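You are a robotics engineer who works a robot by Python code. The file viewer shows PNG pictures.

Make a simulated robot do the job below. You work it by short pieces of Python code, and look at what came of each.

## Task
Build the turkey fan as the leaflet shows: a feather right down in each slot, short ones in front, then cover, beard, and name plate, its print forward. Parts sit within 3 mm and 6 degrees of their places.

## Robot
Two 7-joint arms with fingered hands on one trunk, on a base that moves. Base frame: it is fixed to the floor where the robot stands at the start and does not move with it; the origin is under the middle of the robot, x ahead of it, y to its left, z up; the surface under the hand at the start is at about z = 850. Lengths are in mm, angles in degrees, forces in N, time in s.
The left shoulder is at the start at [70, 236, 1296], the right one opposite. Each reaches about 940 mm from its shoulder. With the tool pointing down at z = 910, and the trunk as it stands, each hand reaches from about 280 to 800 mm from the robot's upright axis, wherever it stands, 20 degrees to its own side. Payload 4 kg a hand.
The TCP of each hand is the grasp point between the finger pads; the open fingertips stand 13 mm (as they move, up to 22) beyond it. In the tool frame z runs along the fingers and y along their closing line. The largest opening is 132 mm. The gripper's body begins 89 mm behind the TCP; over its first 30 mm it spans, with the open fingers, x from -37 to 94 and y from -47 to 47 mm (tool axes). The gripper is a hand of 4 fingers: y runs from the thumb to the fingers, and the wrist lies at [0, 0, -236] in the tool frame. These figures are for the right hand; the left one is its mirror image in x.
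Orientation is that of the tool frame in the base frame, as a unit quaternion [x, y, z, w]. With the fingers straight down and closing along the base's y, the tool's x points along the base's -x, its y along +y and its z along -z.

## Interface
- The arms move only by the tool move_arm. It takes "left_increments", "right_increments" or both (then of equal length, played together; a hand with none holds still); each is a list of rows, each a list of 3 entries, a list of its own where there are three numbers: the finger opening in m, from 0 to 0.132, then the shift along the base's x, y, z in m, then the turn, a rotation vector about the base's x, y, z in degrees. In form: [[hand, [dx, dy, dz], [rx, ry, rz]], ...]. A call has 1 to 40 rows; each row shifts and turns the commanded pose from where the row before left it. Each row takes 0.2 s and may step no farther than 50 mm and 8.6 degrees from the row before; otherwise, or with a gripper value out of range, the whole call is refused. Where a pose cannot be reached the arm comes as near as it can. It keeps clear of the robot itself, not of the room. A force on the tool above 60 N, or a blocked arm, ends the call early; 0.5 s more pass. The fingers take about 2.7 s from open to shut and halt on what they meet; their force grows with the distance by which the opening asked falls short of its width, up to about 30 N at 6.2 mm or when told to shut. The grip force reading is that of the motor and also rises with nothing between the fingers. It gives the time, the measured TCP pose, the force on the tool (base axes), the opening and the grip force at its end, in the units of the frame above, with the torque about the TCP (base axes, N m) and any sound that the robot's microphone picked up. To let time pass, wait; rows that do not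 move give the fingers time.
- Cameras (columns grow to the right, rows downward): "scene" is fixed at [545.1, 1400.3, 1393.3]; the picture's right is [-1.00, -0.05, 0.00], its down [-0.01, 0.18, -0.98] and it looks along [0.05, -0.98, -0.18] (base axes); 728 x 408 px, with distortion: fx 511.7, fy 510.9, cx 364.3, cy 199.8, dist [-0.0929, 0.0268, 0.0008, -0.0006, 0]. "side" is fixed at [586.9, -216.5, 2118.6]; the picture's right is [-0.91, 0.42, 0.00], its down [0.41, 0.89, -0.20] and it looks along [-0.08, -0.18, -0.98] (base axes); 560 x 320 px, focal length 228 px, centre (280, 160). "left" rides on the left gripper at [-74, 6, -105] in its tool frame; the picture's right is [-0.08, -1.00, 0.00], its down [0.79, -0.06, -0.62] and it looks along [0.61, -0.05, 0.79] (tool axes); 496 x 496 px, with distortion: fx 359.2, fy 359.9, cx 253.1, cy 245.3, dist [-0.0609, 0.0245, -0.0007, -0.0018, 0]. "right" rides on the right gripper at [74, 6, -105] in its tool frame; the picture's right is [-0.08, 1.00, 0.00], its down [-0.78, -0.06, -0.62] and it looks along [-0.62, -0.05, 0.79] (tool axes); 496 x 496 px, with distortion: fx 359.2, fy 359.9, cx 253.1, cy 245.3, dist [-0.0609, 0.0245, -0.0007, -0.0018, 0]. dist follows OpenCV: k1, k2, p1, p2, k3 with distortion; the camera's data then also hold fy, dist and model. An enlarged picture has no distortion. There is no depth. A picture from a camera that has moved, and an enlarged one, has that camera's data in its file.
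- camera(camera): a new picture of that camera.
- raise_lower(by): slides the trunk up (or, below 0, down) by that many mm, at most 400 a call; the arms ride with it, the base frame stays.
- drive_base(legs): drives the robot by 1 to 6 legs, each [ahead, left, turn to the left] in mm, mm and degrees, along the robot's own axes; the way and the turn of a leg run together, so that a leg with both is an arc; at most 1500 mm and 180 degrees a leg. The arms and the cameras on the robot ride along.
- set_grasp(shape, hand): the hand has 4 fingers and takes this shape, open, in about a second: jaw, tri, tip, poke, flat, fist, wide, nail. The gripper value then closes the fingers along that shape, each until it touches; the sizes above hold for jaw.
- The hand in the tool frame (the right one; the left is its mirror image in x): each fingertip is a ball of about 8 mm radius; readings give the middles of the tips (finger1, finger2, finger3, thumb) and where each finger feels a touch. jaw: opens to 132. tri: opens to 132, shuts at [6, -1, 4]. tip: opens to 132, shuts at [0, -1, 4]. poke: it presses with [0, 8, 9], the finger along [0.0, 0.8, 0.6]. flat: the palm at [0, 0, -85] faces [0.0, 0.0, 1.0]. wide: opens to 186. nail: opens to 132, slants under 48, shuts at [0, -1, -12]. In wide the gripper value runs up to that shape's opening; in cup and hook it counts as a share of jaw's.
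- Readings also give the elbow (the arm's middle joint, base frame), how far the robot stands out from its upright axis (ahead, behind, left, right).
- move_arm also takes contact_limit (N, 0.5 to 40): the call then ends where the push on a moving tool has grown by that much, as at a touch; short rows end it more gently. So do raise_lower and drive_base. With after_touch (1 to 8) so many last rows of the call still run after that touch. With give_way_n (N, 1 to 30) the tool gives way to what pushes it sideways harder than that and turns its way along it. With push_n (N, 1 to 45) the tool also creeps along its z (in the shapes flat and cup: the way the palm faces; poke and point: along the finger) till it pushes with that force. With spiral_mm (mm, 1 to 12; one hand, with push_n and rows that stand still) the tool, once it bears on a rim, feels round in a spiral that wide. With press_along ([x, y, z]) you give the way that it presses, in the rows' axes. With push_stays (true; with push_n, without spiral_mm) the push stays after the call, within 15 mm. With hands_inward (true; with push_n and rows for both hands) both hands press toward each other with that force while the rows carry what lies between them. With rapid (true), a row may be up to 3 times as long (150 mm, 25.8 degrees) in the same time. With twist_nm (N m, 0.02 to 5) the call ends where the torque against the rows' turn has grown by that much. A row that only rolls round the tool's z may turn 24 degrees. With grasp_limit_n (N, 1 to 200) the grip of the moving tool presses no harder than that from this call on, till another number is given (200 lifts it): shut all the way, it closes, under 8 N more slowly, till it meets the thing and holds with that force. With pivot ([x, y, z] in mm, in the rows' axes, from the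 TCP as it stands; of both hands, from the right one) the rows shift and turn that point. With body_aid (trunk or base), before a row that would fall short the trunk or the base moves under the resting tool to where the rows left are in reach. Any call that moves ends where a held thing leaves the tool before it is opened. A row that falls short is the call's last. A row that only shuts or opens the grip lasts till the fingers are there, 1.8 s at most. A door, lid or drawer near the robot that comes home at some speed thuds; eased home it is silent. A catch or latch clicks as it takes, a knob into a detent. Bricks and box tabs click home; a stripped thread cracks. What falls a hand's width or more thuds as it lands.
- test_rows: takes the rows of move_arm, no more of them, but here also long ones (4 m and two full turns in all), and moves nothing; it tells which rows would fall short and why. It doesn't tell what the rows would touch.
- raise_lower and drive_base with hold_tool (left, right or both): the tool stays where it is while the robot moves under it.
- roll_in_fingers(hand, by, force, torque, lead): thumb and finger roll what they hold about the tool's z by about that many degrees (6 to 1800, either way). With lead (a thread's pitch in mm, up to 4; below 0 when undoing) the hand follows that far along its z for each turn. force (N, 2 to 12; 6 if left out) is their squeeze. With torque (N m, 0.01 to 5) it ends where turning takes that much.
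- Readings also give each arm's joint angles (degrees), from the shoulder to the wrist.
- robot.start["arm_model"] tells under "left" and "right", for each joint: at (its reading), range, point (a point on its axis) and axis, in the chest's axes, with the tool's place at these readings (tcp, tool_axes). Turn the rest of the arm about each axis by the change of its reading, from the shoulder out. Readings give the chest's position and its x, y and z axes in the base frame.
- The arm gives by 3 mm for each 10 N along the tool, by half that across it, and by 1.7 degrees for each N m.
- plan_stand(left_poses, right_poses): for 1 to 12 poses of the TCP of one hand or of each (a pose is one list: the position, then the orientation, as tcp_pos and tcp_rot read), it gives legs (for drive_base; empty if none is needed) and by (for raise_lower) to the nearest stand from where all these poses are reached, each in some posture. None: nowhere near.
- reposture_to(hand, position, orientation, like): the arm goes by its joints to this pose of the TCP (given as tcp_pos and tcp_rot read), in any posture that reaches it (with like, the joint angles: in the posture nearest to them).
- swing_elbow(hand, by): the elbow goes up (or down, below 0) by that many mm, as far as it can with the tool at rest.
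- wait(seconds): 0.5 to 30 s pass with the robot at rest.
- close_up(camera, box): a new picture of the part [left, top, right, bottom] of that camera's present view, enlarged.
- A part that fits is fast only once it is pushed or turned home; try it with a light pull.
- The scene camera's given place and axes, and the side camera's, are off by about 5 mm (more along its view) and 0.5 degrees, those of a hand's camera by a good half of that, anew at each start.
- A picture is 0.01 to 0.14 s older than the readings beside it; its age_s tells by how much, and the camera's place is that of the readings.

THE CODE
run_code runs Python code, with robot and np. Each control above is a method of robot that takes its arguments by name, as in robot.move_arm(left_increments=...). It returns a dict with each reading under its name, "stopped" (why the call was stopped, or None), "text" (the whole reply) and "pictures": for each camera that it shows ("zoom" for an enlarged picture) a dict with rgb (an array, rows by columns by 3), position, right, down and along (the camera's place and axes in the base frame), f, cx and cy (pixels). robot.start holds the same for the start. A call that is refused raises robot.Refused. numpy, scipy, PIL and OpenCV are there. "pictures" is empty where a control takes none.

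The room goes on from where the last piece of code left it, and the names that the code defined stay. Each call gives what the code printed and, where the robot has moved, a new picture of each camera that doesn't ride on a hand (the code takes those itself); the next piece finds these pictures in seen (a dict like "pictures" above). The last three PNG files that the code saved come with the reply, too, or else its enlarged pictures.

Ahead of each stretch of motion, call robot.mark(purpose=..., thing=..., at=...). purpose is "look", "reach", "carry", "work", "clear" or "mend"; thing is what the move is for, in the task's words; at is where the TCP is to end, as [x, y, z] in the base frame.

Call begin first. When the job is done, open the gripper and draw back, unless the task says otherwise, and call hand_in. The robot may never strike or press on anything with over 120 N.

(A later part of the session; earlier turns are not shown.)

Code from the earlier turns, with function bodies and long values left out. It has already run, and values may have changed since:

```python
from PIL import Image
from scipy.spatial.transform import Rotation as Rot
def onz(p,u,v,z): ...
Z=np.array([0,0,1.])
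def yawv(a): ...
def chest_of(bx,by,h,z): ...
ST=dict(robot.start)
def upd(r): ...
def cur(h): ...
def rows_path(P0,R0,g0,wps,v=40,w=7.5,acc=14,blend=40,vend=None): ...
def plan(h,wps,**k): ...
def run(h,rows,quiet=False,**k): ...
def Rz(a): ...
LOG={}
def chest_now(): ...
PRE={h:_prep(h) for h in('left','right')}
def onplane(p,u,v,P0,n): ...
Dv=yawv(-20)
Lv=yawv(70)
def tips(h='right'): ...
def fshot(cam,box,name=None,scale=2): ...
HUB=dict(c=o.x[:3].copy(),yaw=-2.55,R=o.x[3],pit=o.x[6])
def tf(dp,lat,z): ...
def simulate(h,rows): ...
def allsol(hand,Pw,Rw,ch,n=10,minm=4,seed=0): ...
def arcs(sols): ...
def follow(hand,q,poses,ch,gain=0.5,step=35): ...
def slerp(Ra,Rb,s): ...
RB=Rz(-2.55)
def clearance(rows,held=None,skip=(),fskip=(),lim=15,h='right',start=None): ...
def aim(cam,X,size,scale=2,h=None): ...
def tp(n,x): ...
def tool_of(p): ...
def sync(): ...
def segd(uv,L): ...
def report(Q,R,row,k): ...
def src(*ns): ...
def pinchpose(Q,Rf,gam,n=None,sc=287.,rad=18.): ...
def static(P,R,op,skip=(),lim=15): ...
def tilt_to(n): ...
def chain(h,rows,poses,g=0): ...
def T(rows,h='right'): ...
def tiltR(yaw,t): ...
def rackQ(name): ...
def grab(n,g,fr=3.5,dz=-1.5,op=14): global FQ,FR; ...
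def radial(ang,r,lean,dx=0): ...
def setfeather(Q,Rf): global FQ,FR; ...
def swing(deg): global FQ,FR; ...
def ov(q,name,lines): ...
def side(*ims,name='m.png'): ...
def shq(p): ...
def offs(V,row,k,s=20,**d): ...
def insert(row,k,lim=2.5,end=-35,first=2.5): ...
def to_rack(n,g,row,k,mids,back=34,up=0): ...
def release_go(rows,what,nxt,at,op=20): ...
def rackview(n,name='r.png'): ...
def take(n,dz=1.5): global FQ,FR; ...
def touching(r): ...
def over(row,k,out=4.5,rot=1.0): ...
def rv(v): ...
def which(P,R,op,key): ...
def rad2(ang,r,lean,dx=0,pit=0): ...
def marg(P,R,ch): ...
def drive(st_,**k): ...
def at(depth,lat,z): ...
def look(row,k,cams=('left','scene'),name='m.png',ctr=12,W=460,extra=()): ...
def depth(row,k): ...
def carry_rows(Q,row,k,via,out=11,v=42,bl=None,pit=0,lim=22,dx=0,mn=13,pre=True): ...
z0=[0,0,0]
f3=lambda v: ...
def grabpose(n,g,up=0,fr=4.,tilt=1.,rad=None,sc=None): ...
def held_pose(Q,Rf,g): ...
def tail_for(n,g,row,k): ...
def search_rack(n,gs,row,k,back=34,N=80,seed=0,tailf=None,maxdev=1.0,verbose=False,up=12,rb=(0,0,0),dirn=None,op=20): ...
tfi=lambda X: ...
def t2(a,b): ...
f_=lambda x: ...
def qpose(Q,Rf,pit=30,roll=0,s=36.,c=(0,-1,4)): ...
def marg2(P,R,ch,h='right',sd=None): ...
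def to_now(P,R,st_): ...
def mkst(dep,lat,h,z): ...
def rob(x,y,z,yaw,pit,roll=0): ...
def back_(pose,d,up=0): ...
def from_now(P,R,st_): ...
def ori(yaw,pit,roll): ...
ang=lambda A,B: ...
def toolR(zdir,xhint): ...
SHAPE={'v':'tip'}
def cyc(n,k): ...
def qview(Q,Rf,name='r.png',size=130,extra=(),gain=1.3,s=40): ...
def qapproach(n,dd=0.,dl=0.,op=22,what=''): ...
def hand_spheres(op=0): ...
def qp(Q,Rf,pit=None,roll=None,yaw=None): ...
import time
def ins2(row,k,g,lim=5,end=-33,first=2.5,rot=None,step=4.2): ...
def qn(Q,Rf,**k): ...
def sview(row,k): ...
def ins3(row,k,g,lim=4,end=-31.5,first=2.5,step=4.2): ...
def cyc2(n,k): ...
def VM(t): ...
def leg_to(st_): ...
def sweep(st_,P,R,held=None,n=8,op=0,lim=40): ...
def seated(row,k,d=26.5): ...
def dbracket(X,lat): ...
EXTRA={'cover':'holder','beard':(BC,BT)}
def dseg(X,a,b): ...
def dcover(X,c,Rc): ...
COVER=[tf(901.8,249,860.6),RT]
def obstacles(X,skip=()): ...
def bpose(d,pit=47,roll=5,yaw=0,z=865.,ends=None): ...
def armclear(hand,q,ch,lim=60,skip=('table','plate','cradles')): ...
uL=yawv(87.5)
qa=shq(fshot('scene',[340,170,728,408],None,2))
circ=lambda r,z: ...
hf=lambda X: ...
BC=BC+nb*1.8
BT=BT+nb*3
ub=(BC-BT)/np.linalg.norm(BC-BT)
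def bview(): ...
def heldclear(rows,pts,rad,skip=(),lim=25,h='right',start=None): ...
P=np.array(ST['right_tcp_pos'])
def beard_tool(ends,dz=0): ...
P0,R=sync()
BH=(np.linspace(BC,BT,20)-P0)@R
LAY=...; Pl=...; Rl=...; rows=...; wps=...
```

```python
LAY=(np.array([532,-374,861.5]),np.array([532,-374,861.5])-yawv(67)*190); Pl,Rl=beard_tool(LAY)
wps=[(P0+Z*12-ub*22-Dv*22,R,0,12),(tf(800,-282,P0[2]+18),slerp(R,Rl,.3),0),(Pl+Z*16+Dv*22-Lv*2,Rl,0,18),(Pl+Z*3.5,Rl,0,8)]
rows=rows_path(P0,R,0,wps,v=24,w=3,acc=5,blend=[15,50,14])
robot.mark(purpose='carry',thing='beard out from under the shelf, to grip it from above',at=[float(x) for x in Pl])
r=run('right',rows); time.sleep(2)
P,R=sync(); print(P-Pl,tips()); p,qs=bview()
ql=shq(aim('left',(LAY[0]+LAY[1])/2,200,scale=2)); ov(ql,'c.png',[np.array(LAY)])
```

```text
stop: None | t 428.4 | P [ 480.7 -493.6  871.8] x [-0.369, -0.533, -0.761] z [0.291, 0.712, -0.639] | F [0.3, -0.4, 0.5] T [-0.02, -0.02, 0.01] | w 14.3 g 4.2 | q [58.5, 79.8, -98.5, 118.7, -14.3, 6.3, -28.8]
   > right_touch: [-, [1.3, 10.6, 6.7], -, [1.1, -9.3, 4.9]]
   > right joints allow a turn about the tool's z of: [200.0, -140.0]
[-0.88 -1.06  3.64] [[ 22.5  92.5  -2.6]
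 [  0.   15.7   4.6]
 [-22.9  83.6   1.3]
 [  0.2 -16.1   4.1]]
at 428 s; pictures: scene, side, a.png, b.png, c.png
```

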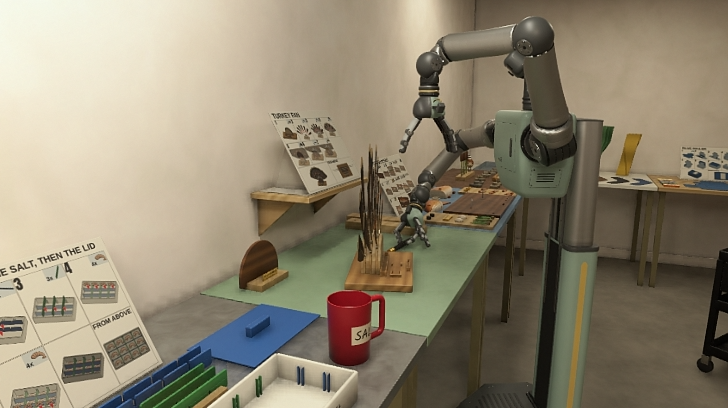

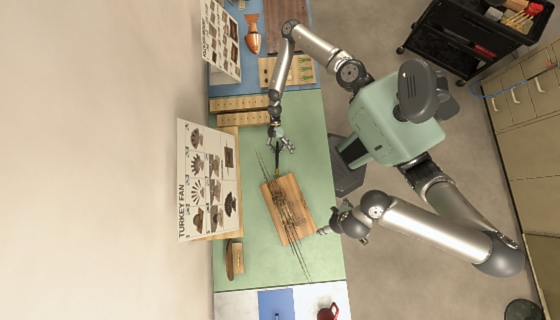

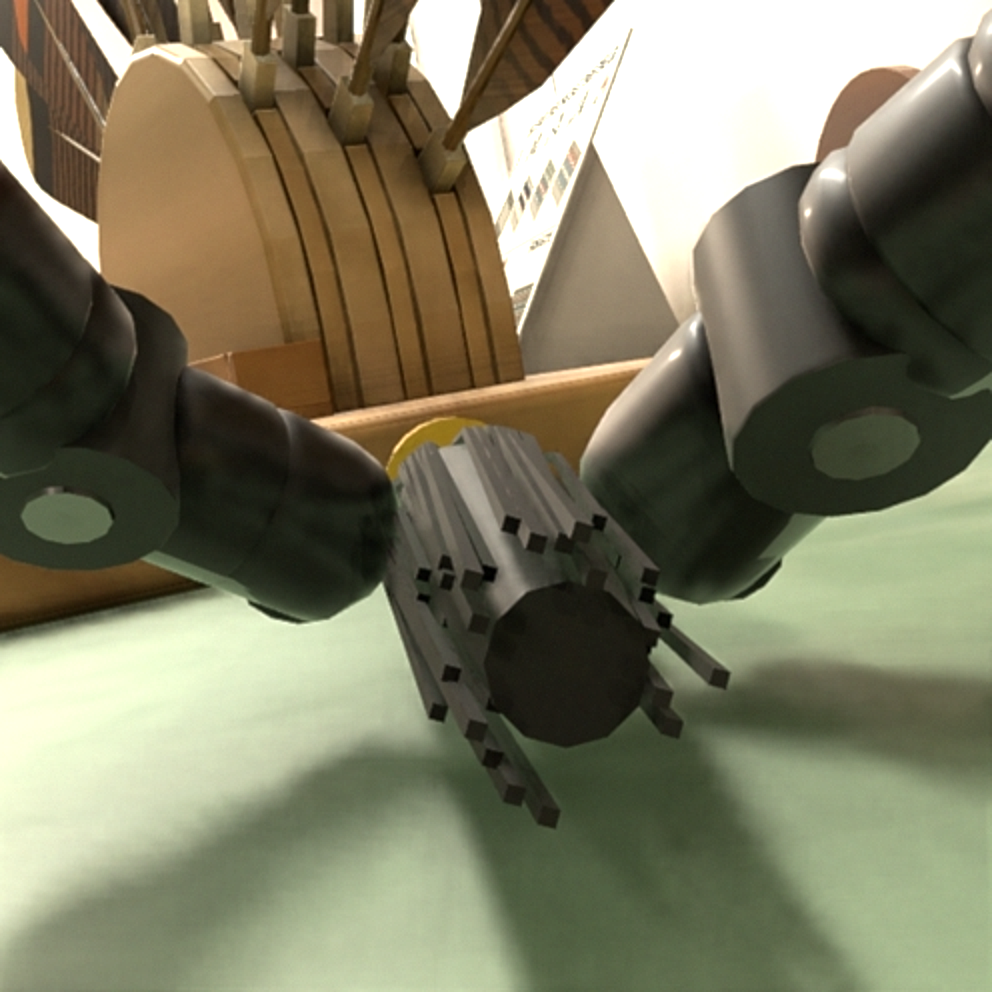

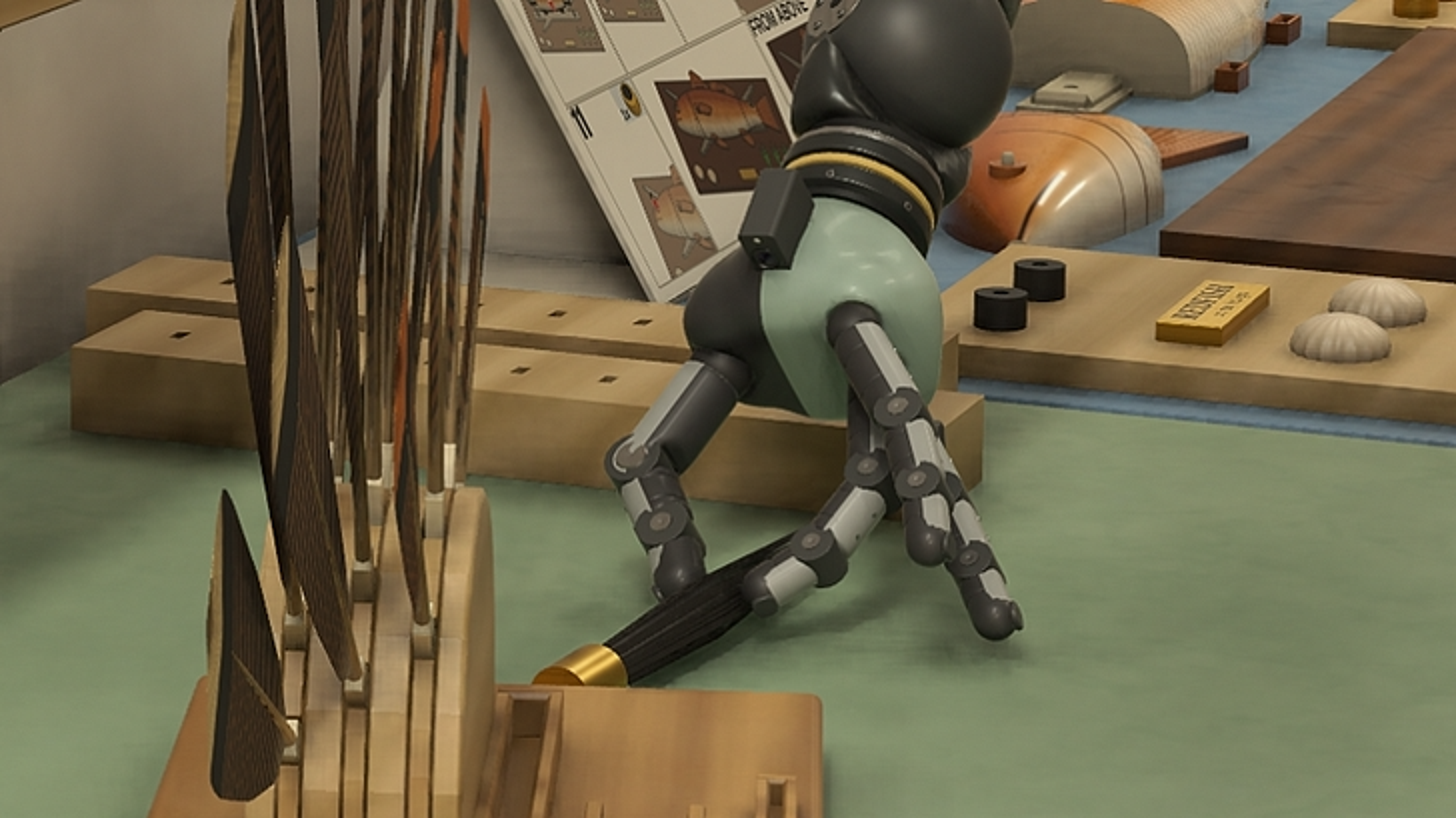

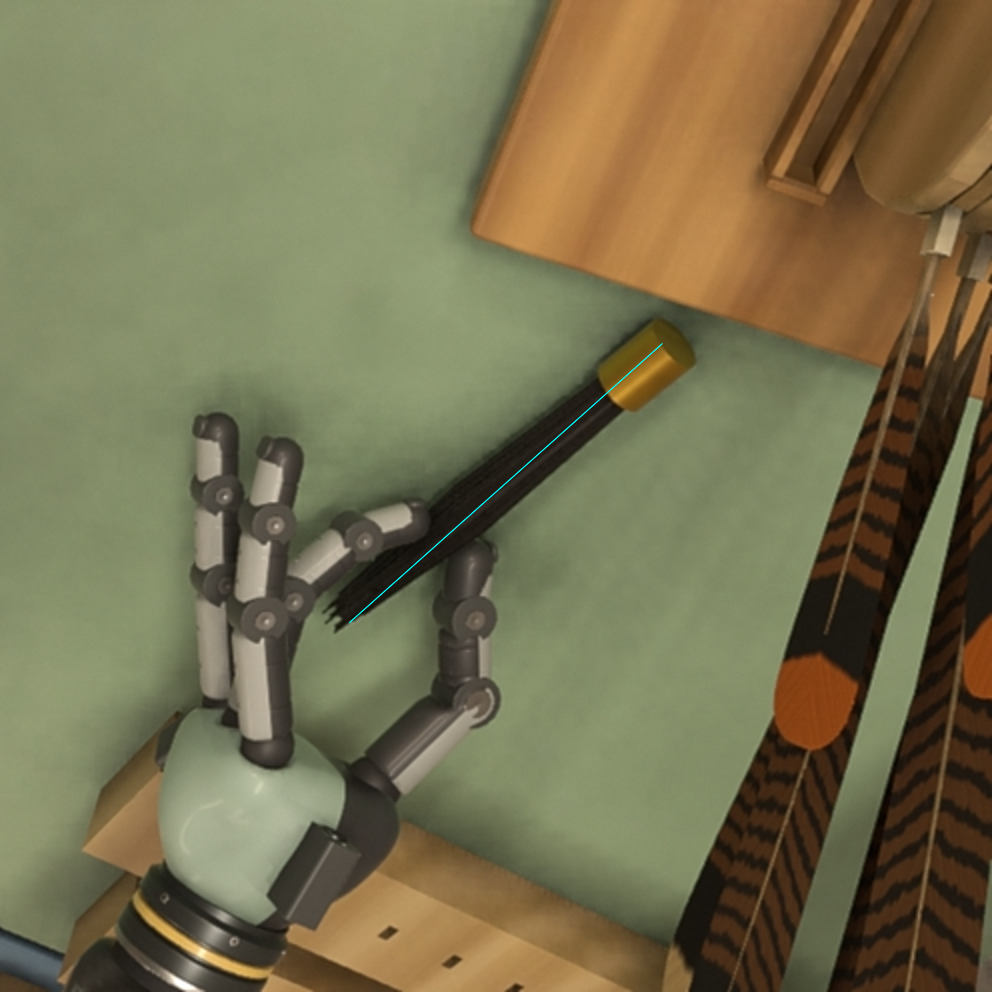

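```python
SHP={'right':'tip','left':'jaw'}; HAND={'h':'right'}
_hs_tip=hand_spheres
def hand_spheres(op=0):
    SHAPE['v']=SHP[HAND['h']]; S=_hs_tip(op).copy()
    if HAND['h']=='left': S[:,0]*=-1
    return S
def clr(h,rows,**k):
    HAND['h']=h
    try: return clearance(rows,h=h,**k)
    finally: HAND['h']='right'
def stat(h,*a,**k):
    HAND['h']=h
    try: return static(*a,**k)
    finally: HAND['h']='right'
def hw(x,y,z): return np.array([HUB['c'][0],HUB['c'][1],0])+RB@[x,y,z]
CJ=np.array([0,-1,4.5])
def topR(back,tilt):
    z=-Z*np.cos(np.radians(tilt))+back*np.sin(np.radians(tilt)); y=-back*np.cos(np.radians(tilt))-Z*np.sin(np.radians(tilt)); return np.stack([np.cross(y,z),y,z],1)
def topP(C,back,tilt): R=topR(back,tilt); return np.array(C)-R@CJ,R
Bk=RB[:,0]; print(topR(Dv,0).round(2))
Lposes=[topP(tf(720,230,1330),Dv,10),topP(tf(890,249,1050),Dv,4),topP(tf(901.8,249,966),Dv,4),topP(tf(860,240,1200),Dv,4),topP(hw(0,30,1385),Bk,8),topP(hw(-100,0,1200),Bk,10),topP(hw(-70,1,990),Bk,8),
        topP(hw(-110,60,1250),Bk,10),topP(tf(720,230,1260),Dv,10),topP(tf(863,249,882),Dv,4),topP(hw(0,150,1270),Bk,10),topP(hw(-133,0,897),Bk,5)]
Rposes=[topP([470,-440,1000],yawv(-23),10),topP([505,-437,864],yawv(-23),12),topP(hw(-100,-100,960),Bk,22),topP(hw(-95,25,896),Bk,24)]
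qL=np.array(ST['left_joint angles'],float); res=[]
for dep in(100,140):
  for lat in(-40,40,120,200):
    for h in(-25,-40,-55):
      for z in(1455,1370,1290):
        ch=chest_of(*mkst(dep,lat,h,z)); o=follow('left',qL,Lposes,ch)
        if max(x[1] for x in o)>4: continue
        o2=follow('right',[50,60,-95,110,-10,10,-30],[Rposes[0]]+Rposes,ch)[1:]
        acs=[min([60]+list(armclear('left',x[0],ch).values())) for x in o]
        res.append((min(x[2] for x in o[1:]),np.argmin([x[2] for x in o[1:]])+1,min(acs),min(x[3] for x in o),min(x[2] for x in o2),max(x[1] for x in o2),min(x[3] for x in o2),dep,lat,h,z))
for r_ in sorted(res,key=lambda r_:-r_[0])[:25]: print(np.round(r_,0))
```

```text
[[-0.34 -0.94  0.  ]
 [-0.94  0.34 -0.  ]
 [ 0.   -0.   -1.  ]]
[   8.   10.   10.   17.   25.    0.   76.  140.  200.  -40. 1455.]
[   6.    3.    5.   18.   18.    0.   76.  140.  200.  -40. 1370.]
[   6.   10.   -9.   37.   23.    0.   56.  140.  120.  -40. 1455.]
[   4.    3.   -9.   36.   17.    0.   52.  140.  120.  -40. 1370.]
[   4.    3.    7.   31.   12.    0.   46.  140.   40.  -25. 1370.]
[   3.    3.   11.   13.   12.    0.   73.  140.  200.  -40. 1290.]
[   3.    3.    7.   41.   18.    0.   51.  100.  120.  -40. 1370.]
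[   3.    3.   21.   22.   19.    0.   72.  100.  200.  -40. 1370.]
[   2.    3.    2.   53.   13.    0.   21.  140.  -40.  -25. 1370.]
[   2.   10.  -14.   45.   27.    0.   43.  140.  200.  -55. 1455.]
[   2.   10.   -1.   51.    7.    0.   19.  100.  200.  -55. 1455.]
[   1.    3.   -3.   35.   13.    0.   47.  140.  120.  -40. 1290.]
[   0.   10.   -5.   62.   17.    0.   28.  100.   40.  -40. 1370.]
[   0.    2.   11.   41.   24.    0.   52.  100.  120.  -40. 1455.]
at 428 s; pictures: none, as the robot has not moved
```

```python
print(PRE['left'][7].T)
for c in[(140,200,-40,1455),(140,120,-40,1370)]:
    ch=chest_of(*mkst(*c)); o=follow('left',qL,Lposes,ch)
    for x in o: print(x[0].round(0),np.round(x[1:4],0),x[4].round(0),armclear('left',x[0],ch,lim=40))
    print(arcs(allsol('left',*Lposes[2],ch))); print(arcs(allsol('left',*Lposes[9],ch))); print()
```

```text
[[ -66.  -23. -147.    2.  -84. -115. -172.]
 [ 170.  147.  147.  144.   84.  115.  172.]]
[ 143.   33. -131.  109.  -69.   28.   -3.] [ 0.  9. 85.] [ 665.  275. 1686.] {}
[  96.   23. -130.   55.  -59.   22.  -33.] [ 0. 14. 72.] [ 729.  149. 1469.] {}
[  82.   16. -128.   34.  -56.   24.  -40.] [ 0. 17. 61.] [ 706.  111. 1391.] {}
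[ 112.   28. -124.   69.  -73.   23.  -31.] [ 0.  9. 68.] [ 725.  187. 1559.] {}
[ 144.    7. -119.   97.  -70.   44.   30.] [ 0.  8. 43.] [ 581.  148. 1728.] {}
[ 127.   -6. -117.  107.  -59.   22.   57.] [ 0. 17. 21.] [ 579.   45. 1652.] {}
[  97.   -7. -128.   92.  -57.   -0.   45.] [ 0. 15. 20.] [ 625.    4. 1477.] {(1, 0): 36, (2, 0.5): 14}
[ 132.    4. -109.  119.  -65.   24.   61.] [ 0. 16. 29.] [ 604.   97. 1680.] {}
[ 135.   35. -131.  112.  -66.   19.    1.] [ 0. 14. 45.] [ 691.  266. 1652.] {}
[  75.   16. -127.   37.  -49.   18.  -36.] [ 0. 15. 62.] [ 699.  122. 1347.] {}
[ 135.   27. -115.  128.  -70.   22.   44.] [ 0.  8. 73.] [ 671.  219. 1673.] {}
[  79.  -10. -126.   81.  -59.   -9.   41.] [ 0. 11. 17.] [ 600.   -4. 1376.] {(1, 1): 26, (2, 0.5): 10}
-41..-152 m26 [53, 14, -7, 32, -58, -74, -109] | 145..12 m21 [50, -2, 7, 38, 51, -80, 146] | 0..-24 m33 [48, 11, 1, 39, -48, -82, -121] | -169..-158 m23 [80, 15, -121, 30, -60, 20, -46] | 155..-139 m20 [79, -3, 118, 27, 62, 19, 77] | 139..139 m4 [75, 7, -111, 7, -68, 18, -63]
-83..-153 m28 [71, 16, -114, 31, -56, 11, -47] | 150..105 m17 [65, -6, 82, 20, 64, -12, 100] | 33..17 m18 [41, -4, 11, 41, 41, -73, 154] | 0..-63 m35 [42, 13, -8, 39, -45, -71, -118]

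[ 157.   39. -136.  106.  -79.   37.  -18.] [ 0.  5. 87.] [ 607.  267. 1622.] {}
[ 108.   35. -131.   65.  -65.   23.  -39.] [ 0.  7. 87.] [ 714.  147. 1442.] {}
[  95.   32. -127.   55.  -61.   20.  -42.] [ 0. 17. 85.] [ 717.  124. 1381.] {}
[ 125.   34. -132.   72.  -77.   30.  -39.] [ 0.  4. 87.] [ 686.  167. 1527.] {}
[ 158.   14. -126.   99.  -73.   55.   19.] [ 0.  5. 55.] [ 526.  152. 1682.] {}
[ 141.    8. -115.  121.  -60.   30.   56.] [ 0. 13. 45.] [ 568.   67. 1631.] {}
[ 112.    5. -128.  115.  -55.    2.   51.] [ 0. 18. 40.] [ 633.   -9. 1484.] {(1, 0): 34, (2, 0.5): 14}
[ 147.   18. -108.  130.  -64.   37.   57.] [ 0. 14. 45.] [ 576.  137. 1649.] {}
[ 149.   44. -134.  113.  -75.   27.  -12.] [ 0.  9. 69.] [ 639.  272. 1587.] {}
[  88.   35. -126.   61.  -54.   12.  -38.] [ 0. 11. 88.] [ 719.  141. 1341.] {}
[ 153.   39. -120.  132.  -75.   35.   32.] [ 0.  5. 94.] [ 613.  256. 1620.] {}
[  95.    0. -127.  108.  -57.   -9.   52.] [ 0.  8. 36.] [ 628.  -43. 1384.] {(1, 1): 20, (1, 0): 28, (2, 0.5): -9}
-113..-145 m19 [93, 33, -121, 53, -65, 16, -46] | 153..114 m17 [97, -4, 129, 57, 56, 23, 51] | 5..-2 m10 [42, 11, -1, 63, 35, -104, 159] | 0..-8 m11 [41, 8, 16, 66, -20, -104, -159]
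-89..-143 m27 [85, 36, -120, 60, -57, 9, -41] | 144..132 m15 [90, -7, 130, 62, 50, 14, 48] | 19..0 m20 [36, 7, 0, 60, 57, -95, 139] | 0..-22 m20 [36, 10, 20, 59, -59, -95, -124]
at 428 s; pictures: none, as the robot has not moved
```

```python
def jobposes(t0=10,t1=14):
    return [topP(tf(720,230,1320),Dv,14),topP(tf(890,249,1050),Dv,t0),topP(tf(901.8,249,966),Dv,t0),topP(tf(850,230,1230),Dv,t0),topP(hw(0,60,1375),Bk,12),topP(hw(-110,0,1200),Bk,12),topP(hw(-68,1,990),Bk,10),
        topP(hw(-110,60,1250),Bk,14),topP(tf(720,230,1260),Dv,14),topP(tf(863,249,882),Dv,t1),topP(hw(0,170,1260),Bk,14),topP(hw(-133,0,897),Bk,10)]
JP=jobposes(); res=[]
import time as _t; t0_=_t.time()
for hand,lats,hs,q_ in(('left',(-200,-120,-40,40),(-20,-32,-45),qL),('right',(300,380,460,540),(-25,-12,0,12),[130,35,-130,110,-65,28,0])):
 for dep in(110,150):
  for lat in lats:
    for h in hs:
      for z in(1455,1380):
        ch=chest_of(*mkst(dep,lat,h,z)); o=follow(hand,q_,[JP[0]]+JP,ch,step=70)[1:]
        if max(x[1] for x in o)>6: continue
        acs=[min([60]+list(armclear(hand,x[0],ch).values())) for x in o]
        res.append((hand=='left',min(x[2] for x in o[1:]),np.argmin([x[2] for x in o[1:]])+1,min(acs),np.argmin(acs),min(x[3] for x in o),dep,lat,h,z))
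for r_ in sorted(res,key=lambda r_:-min(r_[1]*3,r_[3]))[:25]: print(np.round(np.array(r_,float),0))
print(_t.time()-t0_)
```

```text
[   1.    6.   10.   20.   11.   16.  150.   40.  -20. 1380.]
[   1.    3.    3.   23.   11.   18.  150.   40.  -20. 1455.]
[   1.    1.   10.   13.   11.   37.  150.  -40.  -20. 1380.]
[   1.    1.   10.   19.   11.   41.  110.   40.  -32. 1455.]
[   1.    1.    3.   17.   11.   41.  150.  -40.  -20. 1455.]
[   1.    1.   10.   16.   11.   39.  110.   40.  -32. 1380.]
[   1.    0.   11.    0.   11.   32.  150.   40.  -32. 1380.]
[   1.    0.   10.   -1.   11.   35.  150.   40.  -32. 1455.]
28.7032470703125
at 428 s; pictures: none, as the robot has not moved
```

```python
for uv in((513,808),(541,808),(556,775)): print('leg foot',tfi(onz(qa,*uv,0)))
print('table L corner',tfi(onz(qa,380,550,850.5)),'R corner',tfi(onz(qa,605,208,850.5)))
for uv in((345,660),(342,815),(292,815),(250,815)): print('left leg at depth 365/405',tfi(onplane(qa,*uv,Dv*365,Dv)),tfi(onplane(qa,*uv,Dv*405,Dv)))
q1=shq(fshot('scene',[420,330,620,408],None,2)); Image.fromarray(np.clip(q1['rgb']*2.0,0,255).astype(np.uint8)).save('a.png')
def okposes(hand,poses,st_,q_):
    ch=chest_of(*st_); o=follow(hand,q_,[poses[0]]+poses,ch,step=70)[1:]
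    return min(x[2] for x in o[1:]),max(x[1] for x in o),min(min([60]+list(armclear(hand,x[0],ch).values())) for x in o),min(x[3] for x in o),o
PA=[topP(tf(720,230,1300),Dv,14),topP(tf(890,249,1050),Dv,3),topP(tf(901.8,249,966),Dv,3),topP(tf(863,249,882),Dv,3),topP(tf(840,235,1230),Dv,5),topP(tf(740,200,1380),Dv,8)]
res=[]
for dep in(120,150):
  for lat in(0,60,120):
    for h in(-40,-50,-60):
      for z in(1455,1400):
        m=okposes('left',PA,mkst(dep,lat,h,z),qL); res.append((*m[:4],min(x[5] for x in m[4][1:4]),dep,lat,h,z))
for r_ in sorted([r_ for r_ in res if r_[1]<4],key=lambda r_:-r_[4])[:14]: print(np.round(r_,0))
```

```text
leg foot [ 398.9 -604.3    0. ]
leg foot [ 363.1 -619.5    0. ]
leg foot [ 357.8 -706.9    0. ]
table L corner [325.7 411.  850.5] R corner [ 326.3 -669.3  850.5]
left leg at depth 365/405 [365.  358.8 728.6] [405.  221.5 648.8]
left leg at depth 365/405 [365.  356.7 594.5] [405.  219.1 498.6]
left leg at depth 365/405 [365.  483.3 673. ] [405.  361.  586.6]
left leg at depth 365/405 [365.  571.8 728. ] [405.  460.1 648.1]
[   1.    0.   60.   80.   17.  150.  120.  -40. 1455.]
[   1.    0.   60.   84.   15.  150.  120.  -40. 1400.]
[   0.    0.   60.   75.   14.  120.  120.  -40. 1400.]
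[   0.    0.   60.   66.   13.  120.  120.  -40. 1455.]
at 428 s; pictures: a.png
```

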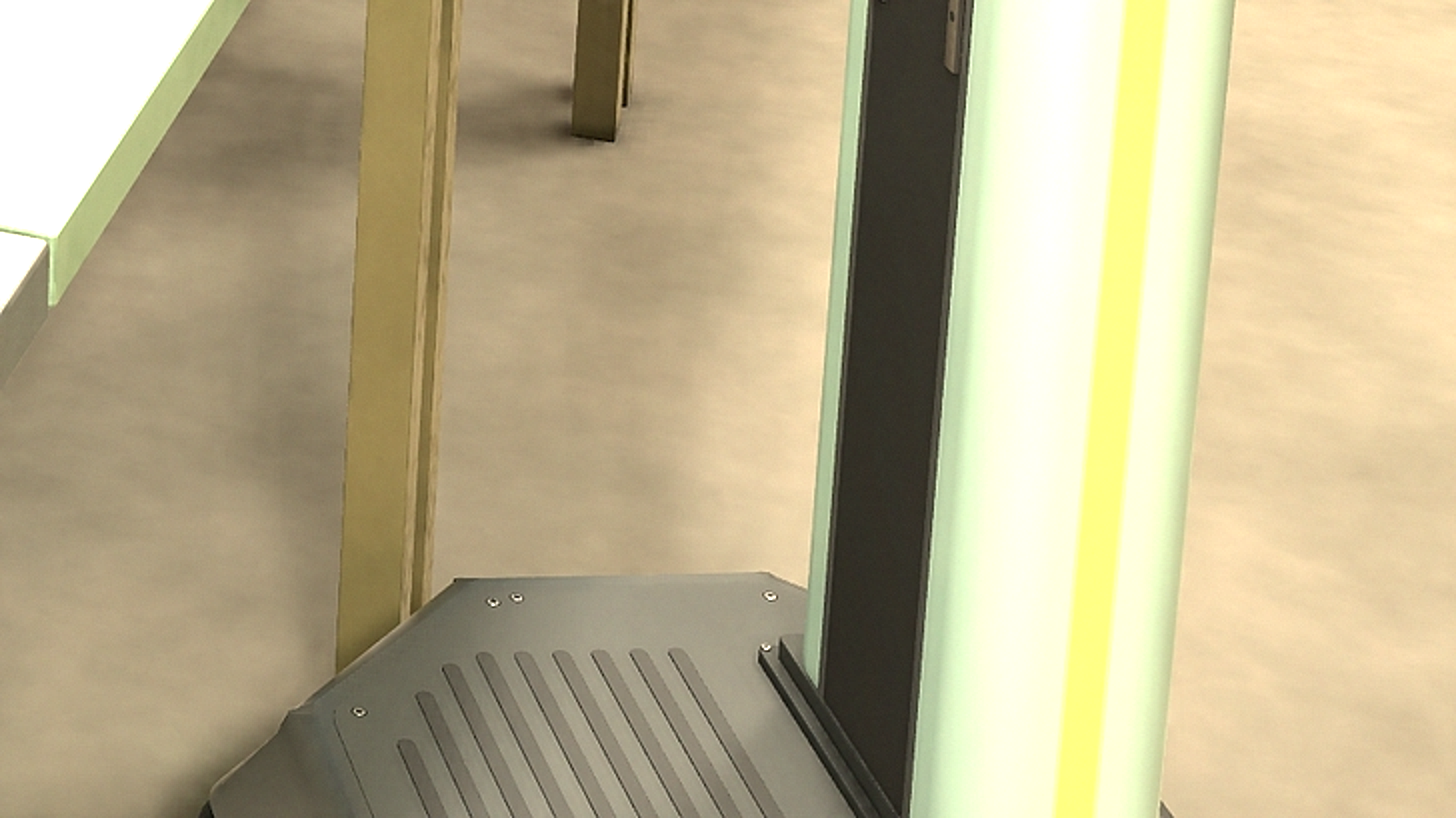

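```python
bx,by,h=ST['robot x, y, heading']
for z in(150,200,250,300): print(z,[ (Rz(-h)@(onz(q1,*uv,z)-[bx,by,0]))[:2].round(0).tolist() for uv in((770,572),(455,578),(290,712),(210,790))])
for c in[(150,110,-40,1455),(150,110,-32,1455),(150,60,-40,1455)]:
    PA=[topP(tf(720,230,1300),Dv,20),topP(tf(890,249,1050),Dv,3),topP(tf(901.8,249,966),Dv,3),topP(tf(863,249,882),Dv,3),topP(tf(840,235,1200),Dv,12),topP(tf(760,200,1350),Dv,22),topP(tf(680,140,1372),Bk,22),topP(tf(600,100,1372),Bk,22)]
    m=okposes('left',PA,mkst(*c),qL); print(c)
    for x in m[4]: print('  ',x[0].round(0),np.round(x[1:4],0),x[4].round(0))
PB=[topP(hw(-110,40,1360),Bk,20),topP(hw(-120,0,1200),Bk,12),topP(hw(-70,1,990),Bk,7),topP(hw(-60,1,985),Bk,14),topP(hw(-140,0,1000),Bk,3),topP(hw(-133,0,897),Bk,0)]
res=[]
for dep in(-40,20,80):
  for lat in(-60,20,100):
    for h in(-5,-20,-35):
        st_=mkst(dep,lat,h,1455); m=okposes('left',PB,st_,qL); m2=okposes('right',Rposes,st_,[50,60,-95,110,-10,10,-30]); res.append((*m[:4],*m2[:4],dep,lat,h))
for r_ in sorted([r_ for r_ in res if r_[1]<4 and r_[5]<4],key=lambda r_:-min(r_[0]*3,r_[2],r_[4]*3))[:14]: print(np.round(r_,0))
```

```text
150 [[-159.0, -386.0], [45.0, -386.0], [185.0, -245.0], [249.0, -170.0]]
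200 [[-125.0, -303.0], [71.0, -304.0], [205.0, -168.0], [266.0, -96.0]]
250 [[-92.0, -220.0], [96.0, -221.0], [225.0, -91.0], [284.0, -22.0]]
300 [[-58.0, -137.0], [122.0, -138.0], [245.0, -14.0], [301.0, 52.0]]
(150, 110, -40, 1455)
   [ 146.   52. -131.  127.  -75.    9.   -3.] [  0.   9. 109.] [ 661.  289. 1638.]
   [  98.   35. -130.   63.  -59.   19.  -39.] [ 0. 13. 89.] [ 727.  134. 1478.]
   [  85.   30. -126.   47.  -55.   19.  -44.] [ 0. 18. 82.] [ 717.  100. 1410.]
   [  75.   30. -121.   48.  -49.   12.  -43.] [ 0. 23. 82.] [ 709.  110. 1360.]
   [ 115.   49. -118.   93.  -75.    5.  -27.] [ 0.  7. 93.] [ 717.  223. 1547.]
   [ 143.   46. -124.  116.  -78.   12.   -7.] [  0.   1. 103.] [ 661.  254. 1653.]
   [ 152.   28. -125.  122.  -75.   25.   28.] [ 0.  5. 78.] [ 601.  186. 1727.]
   [ 155.   21. -117.  129.  -71.   32.   44.] [ 0. 11. 66.] [ 564.  162. 1752.]
(150, 110, -32, 1455)
   [ 141.   40. -128.  121.  -68.   11.   -4.] [ 0. 16. 95.] [ 634.  285. 1661.]
   [  95.   20. -131.   50.  -58.   26.  -41.] [ 0. 13. 67.] [ 697.  116. 1466.]
   [  81.   10. -133.   26.  -55.   32.  -47.] [ 0. 12. 53.] [ 669.   67. 1379.]
   [  72.   12. -124.   27.  -52.   21.  -49.] [ 0. 15. 55.] [ 662.   82. 1333.]
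   [ 110.   36. -114.   84.  -74.    7.  -30.] [ 0.  7. 74.] [ 699.  216. 1546.]
   [ 136.   36. -119.  109.  -75.   13.  -10.] [ 0.  4. 90.] [ 641.  252. 1661.]
   [ 147.   20. -120.  115.  -73.   25.   24.] [ 0.  8. 65.] [ 579.  188. 1727.]
   [ 152.   14. -114.  123.  -69.   31.   40.] [ 0. 12. 54.] [ 539.  168. 1752.]
(150, 60, -40, 1455)
   [ 150.   61. -133.  128.  -80.    8.  -11.] [  0.   4. 119.] [ 640.  291. 1606.]
   [  99.   41. -129.   64.  -60.   18.  -44.] [ 0.  9. 96.] [ 713.  120. 1477.]
   [  85.   35. -126.   49.  -55.   19.  -48.] [ 0. 19. 89.] [ 707.   85. 1412.]
   [  75.   36. -121.   50.  -49.   12.  -47.] [ 0. 23. 90.] [ 699.   96. 1362.]
   [ 116.   56. -118.   94.  -76.    4.  -33.] [  0.   6. 100.] [ 696.  215. 1537.]
   [ 147.   54. -127.  118.  -81.   11.  -14.] [ 12.   0. 112.] [ 643.  252. 1633.]
   [ 155.   36. -128.  126.  -77.   24.   23.] [ 0.  3. 90.] [ 593.  188. 1715.]
   [ 158.   29. -119.  136.  -73.   31.   41.] [ 0.  8. 80.] [ 562.  164. 1742.]
[ 14.   0.  42.  46.  21.   0.  60.  28. -40. -60. -20.]
[ 14.   0.  42.  25.  29.   0.  60.  50. -40.  20. -20.]
[ 14.   0.  40.  50.  23.   0.  60.  32.  20. -60. -20.]
[ 14.   0.  40.  29.  28.   0.  60.  55.  20.  20. -20.]
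[ 15.   0.  40.  23.  24.   0.  60.  59.  80. -60.  -5.]
[ 12.   0.  42.  18.  26.   0.  60.  61.  20. -60.  -5.]
[ 13.   0.  33.  37.  30.   0.  60.  46.  20. 100. -35.]
[ 13.   0.  32.  50.  24.   0.  60.  33.  80. -60. -20.]
[ 14.   0.  32.  29.  27.   0.  60.  56.  80.  20. -20.]
[ 13.   0.  31.  58.  19.   0.  60.  25.  20.  20. -35.]
[  8.   0.  33.   8.  29.   0.  60.  79.  80. 100. -20.]
[  7.   0.  41.   8.  30.   0.  60.  75.  20. 100. -20.]
[ 13.   0.  33.  80.   6.   0.  60.   2.  20. -60. -35.]
[ 13.   0.  16.  34.  29.   0.  60.  53.  80. 100. -35.]
at 428 s; pictures: none, as the robot has not moved
```

```python
P,R=sync(); robot.mark(purpose='carry',thing='beard onto the table',at=[float(x) for x in P-Z*3.3])
r=run('right',[[0,f3(-Z*1.8),z0],[0,f3(-Z*1.5),z0]],quiet=True)
P,R=sync(); Pu=P+Z*85+[-35,-10,0]; Ru=slerp(R,topR(yawv(-5),10),.3)
rows=rows_path(P,R,36,[(P+Z*35+[0,-2,0],R,36,16),(Pu,Ru,36)],v=25,w=6,acc=8,blend=18); print(T(rows),clearance(rows,skip=('beard',),start=(P,R,36),lim=25))
robot.mark(purpose='clear',thing='beard',at=[float(x) for x in Pu])
r=run('right',[[0.036,z0,z0]],quiet=True); r=run('right',rows); time.sleep(2)
ql=shq(aim('left',(LAY[0]+LAY[1])/2,200,scale=2)); ov(ql,'c.png',[np.array(LAY)]); LOG['lay1']=ql
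```

```text
7 rows: every row is in reach {('hand', 'table'): (6.8, 1), ('hand', 'rackA'): (14.0, 1)}
stop: None | t 432.9 | P [ 446.4 -503.8  952.5] x [-0.298, -0.756, -0.583] z [0.234, 0.535, -0.812] | F [0.0, 0.2, -0.2] T [-0.01, -0.02, 0.0] | w 34.8 g 0.0 | q [72.8, 85.1, -90.2, 135.2, -43.6, -3.6, -19.6]
   > right joints allow a turn about the tool's z of: [190.0, -150.0]
at 433 s; pictures: scene, side, c.png
```

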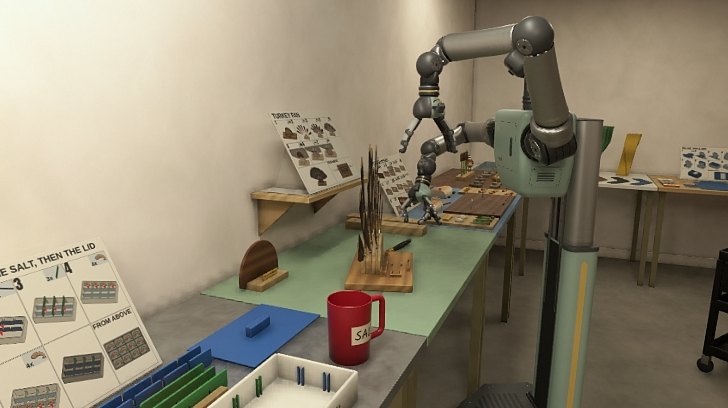

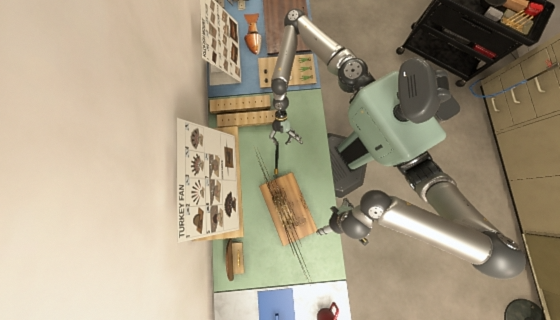

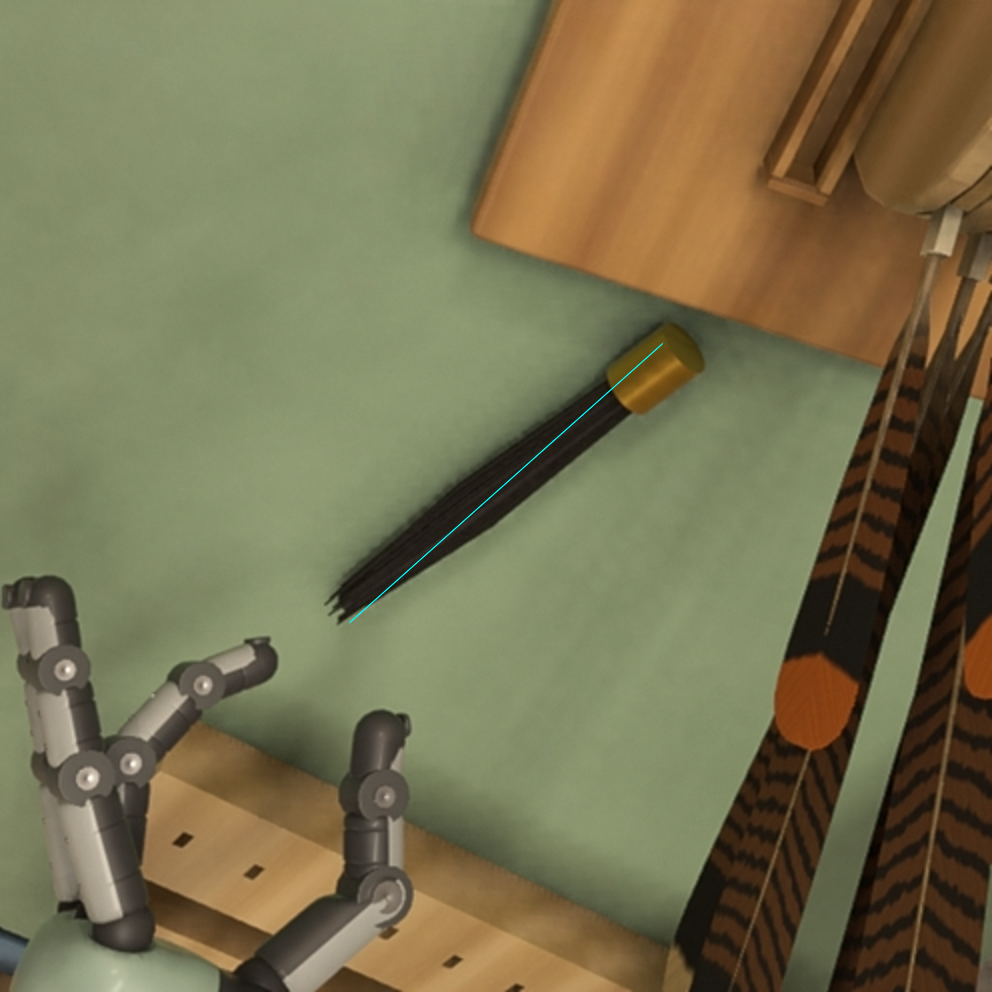

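```python
LAY=(onz(ql,680,346,861.5),onz(ql,335,611,861.5)); EXTRA['beard']=LAY; print(LAY,np.linalg.norm(LAY[0]-LAY[1]))
Sa=mkst(145,110,-37,1455); Sb=mkst(30,0,-20,1455)
dz=1455-ST['chest position'][2]; P,R=cur('right'); print(sweep(Sa,P+Z*dz,R,op=36,lim=80)); Pl_,Rl_=cur('left'); HAND['h']='left'; print(sweep(Sa,Pl_+Z*dz,Rl_,op=132,lim=120)); HAND['h']='right'; print(leg_to(Sa),ST['trunk travel left (down, up)'],dz)
```

```text
(array([ 538.41, -373.06,  861.5 ]), array([ 450.82, -544.4 ,  861.5 ])) 192.4269190567119
({}, array([ 371.15, -366.73, 1120.9 ]))
({}, array([ 637.32,  -47.88, 1432.5 ]))
[47.45813429667975, 416.19211608247736, -42.2] [-765.0, 175.0] 168.4000000000001
at 433 s; pictures: none, as the robot has not moved
```

```python
robot.mark(purpose='reach',thing='cover',at=[637.,-48.,1432.])
r=upd(robot.raise_lower(by=float(dz))); r=drive(Sa); time.sleep(2)
print(cur('left'),ST['left_elbow'],ST['left_joint angles'])
def cover_outline(c,Rc,off=0):
    th=np.linspace(0,np.pi,25); pts=[(98.5,0)]+[(98.5*np.cos(t),22+98.5*np.sin(t)) for t in th]+[(-98.5,0),(98.5,0)]
    return np.array([c+Rc@[off,a,b] for a,b in pts])
ql=shq(aim('left',tf(890,249,920),190,scale=2)); LOG['cv1']=ql
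ov(ql,'a.png',[cover_outline(*COVER,-4.25),np.array([tf(862,209.5,890.5),tf(862,287.8,890.5)])])
qs=shq(aim('scene',tf(890,249,920),110,scale=2)); LOG['cv2']=qs
ov(qs,'b.png',[cover_outline(*COVER,-4.25),np.array([tf(862,209.5,890.5),tf(862,287.8,890.5)])])
```

```text
stop: None | t 438.3 | P [ 366.4 -368.2 1121.2] x [-0.729, -0.355, -0.586] z [0.534, 0.241, -0.81] | F [-0.2, -0.3, -0.2] T [0.05, -0.02, -0.01] | w 34.8 g 0.0 | q [76.3, 85.3, -93.5, 135.4, -43.6, -3.3, -19.3]
  base [175.2, 57.0, -37.4] [175.7, 50.6, 1453.1]
(array([ 635.3,  -52.7, 1432.6]), array([[-0.47, -0.88, -0.  ],
       [-0.88,  0.47,  0.  ],
       [ 0.  ,  0.  , -1.  ]])) [582.7, 251.0, 1726.4] [156.9, 32.8, -125.0, 112.2, -78.4, 51.9, -13.7]
at 438 s; pictures: scene, side, a.png, b.png
```

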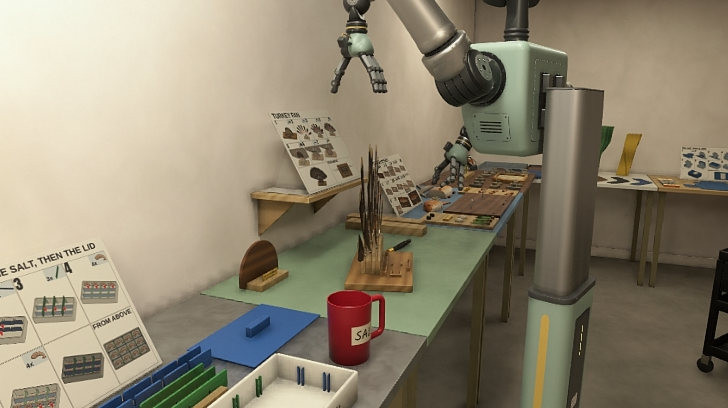

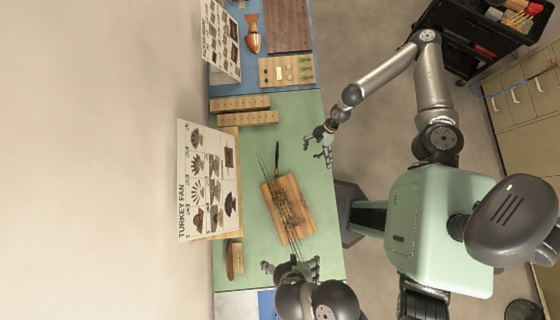

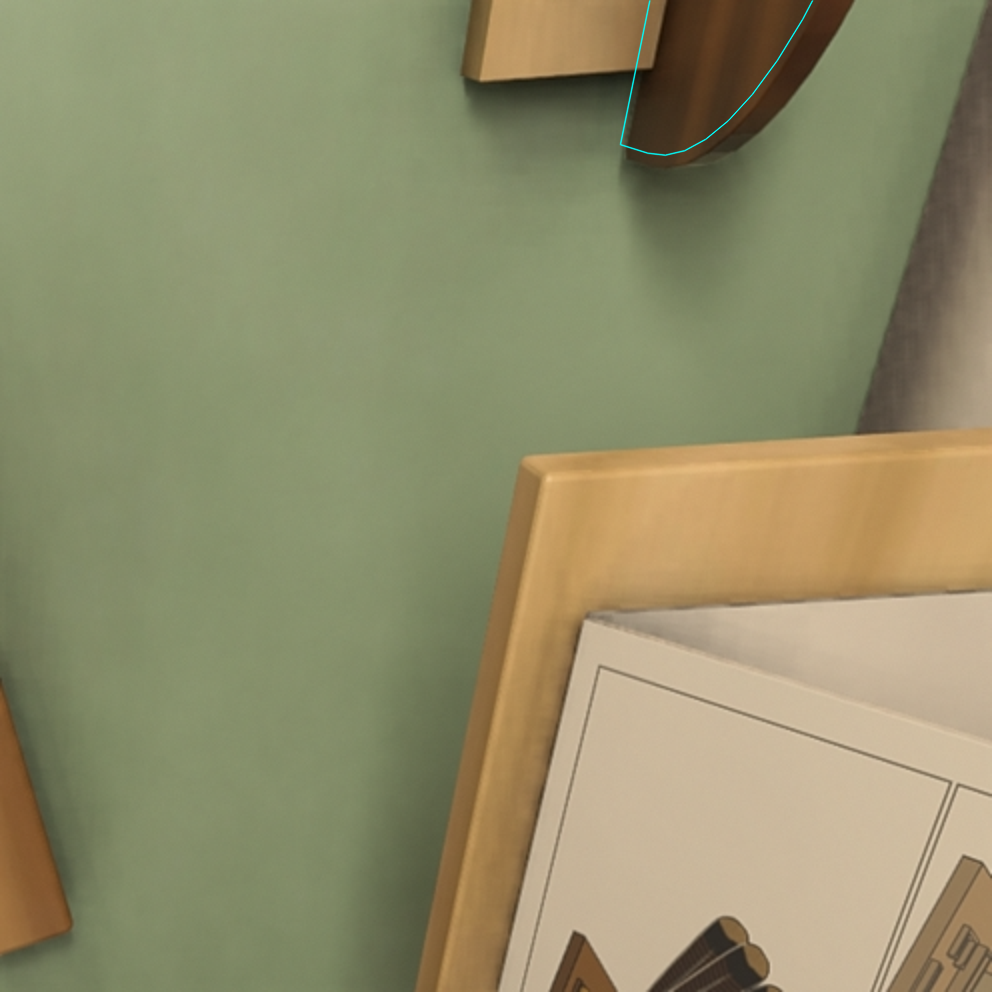

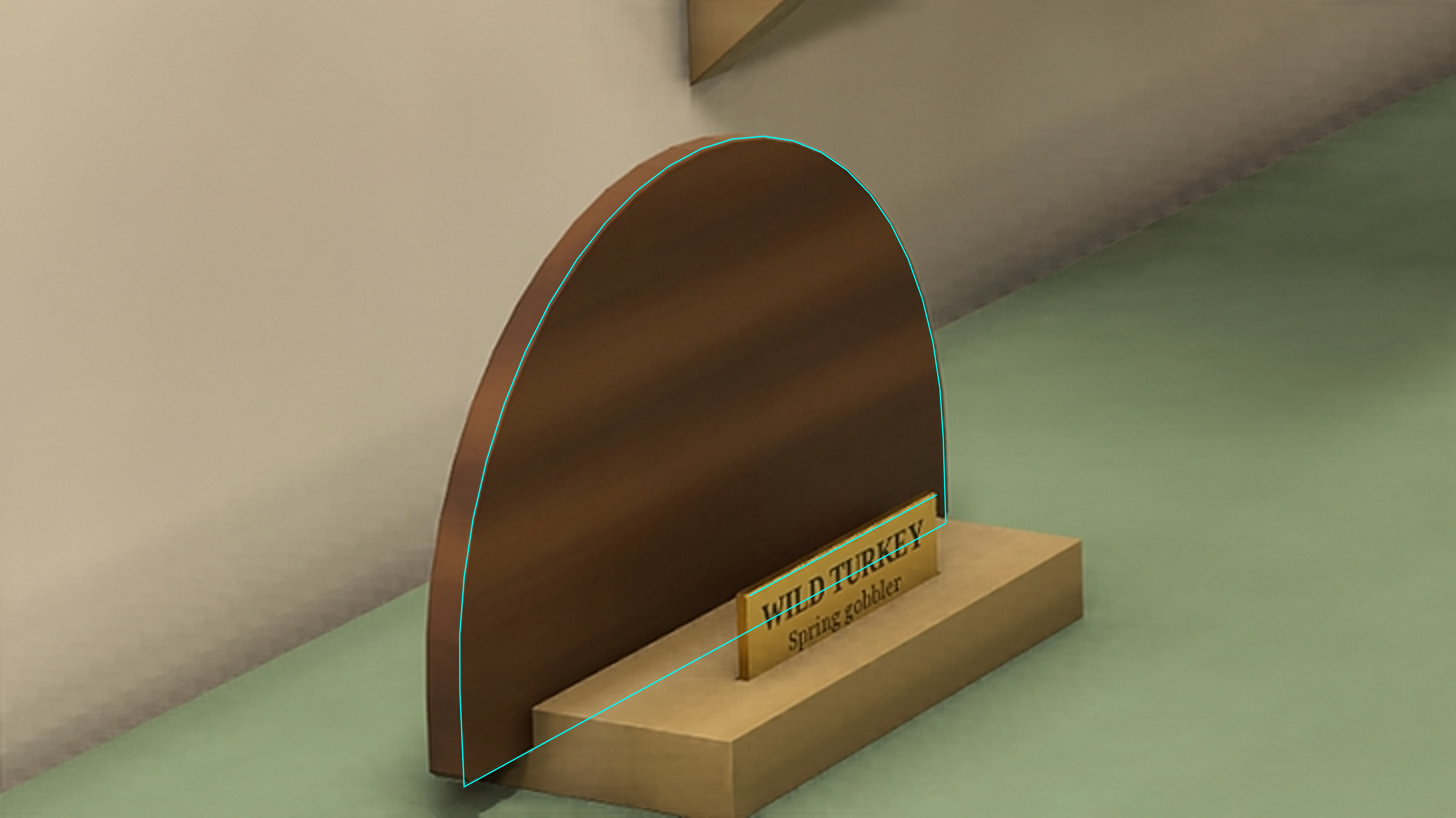

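```python
def syncL():
    p=robot.camera(camera='left')['pictures']['left']; p['cam']='left'; P,R=tool_of(p,'left') if tool_of.__code__.co_argcount>1 else cur('left'); ST['left_tcp_pos']=P; ST['left_tcp_rot']=Rot.from_matrix(R).as_quat(); return P,R
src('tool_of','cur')
P,R=cur('left'); Ph,Rh=topP(tf(900,249,1012),Dv,2)
wps=[(*topP(tf(740,205,1335),Dv,16),90),(*topP(tf(868,249,1150),Dv,8),50),(Ph,Rh,36,16)]
rows=plan('left',wps,v=42,w=6,acc=9,blend=[70,60]); print(T(rows,'left')); print(clr('left',rows,lim=60))
o=follow('left',ST['left_joint angles'],simulate('left',rows),chest_now())
for x in o[1::3]+[o[-1]]: print(x[0].round(0),np.round(x[1:4],0),x[4].round(0),armclear('left',x[0],chest_now()))
print(T(chain('left',rows,[topP(tf(901.8,249,966),Dv,0)],36),'left'))
```

```text
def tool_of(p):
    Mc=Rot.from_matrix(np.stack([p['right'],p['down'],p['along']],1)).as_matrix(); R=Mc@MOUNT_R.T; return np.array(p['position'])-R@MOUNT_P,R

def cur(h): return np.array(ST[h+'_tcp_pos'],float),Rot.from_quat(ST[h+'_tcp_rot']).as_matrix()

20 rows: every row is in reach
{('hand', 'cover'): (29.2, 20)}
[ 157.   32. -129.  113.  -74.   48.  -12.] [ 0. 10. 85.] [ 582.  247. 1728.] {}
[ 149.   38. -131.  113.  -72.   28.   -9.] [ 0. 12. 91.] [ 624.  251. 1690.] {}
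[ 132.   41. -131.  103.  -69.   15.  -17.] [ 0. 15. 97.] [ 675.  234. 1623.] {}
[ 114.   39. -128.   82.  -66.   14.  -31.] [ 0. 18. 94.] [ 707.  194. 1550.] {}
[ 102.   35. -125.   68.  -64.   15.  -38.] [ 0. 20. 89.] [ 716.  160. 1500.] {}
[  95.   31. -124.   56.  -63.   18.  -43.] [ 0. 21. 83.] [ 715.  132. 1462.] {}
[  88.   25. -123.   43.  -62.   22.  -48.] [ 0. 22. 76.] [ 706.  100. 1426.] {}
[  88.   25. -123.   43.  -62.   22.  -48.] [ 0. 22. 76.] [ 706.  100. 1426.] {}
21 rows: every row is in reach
at 438 s; pictures: scene, side
```

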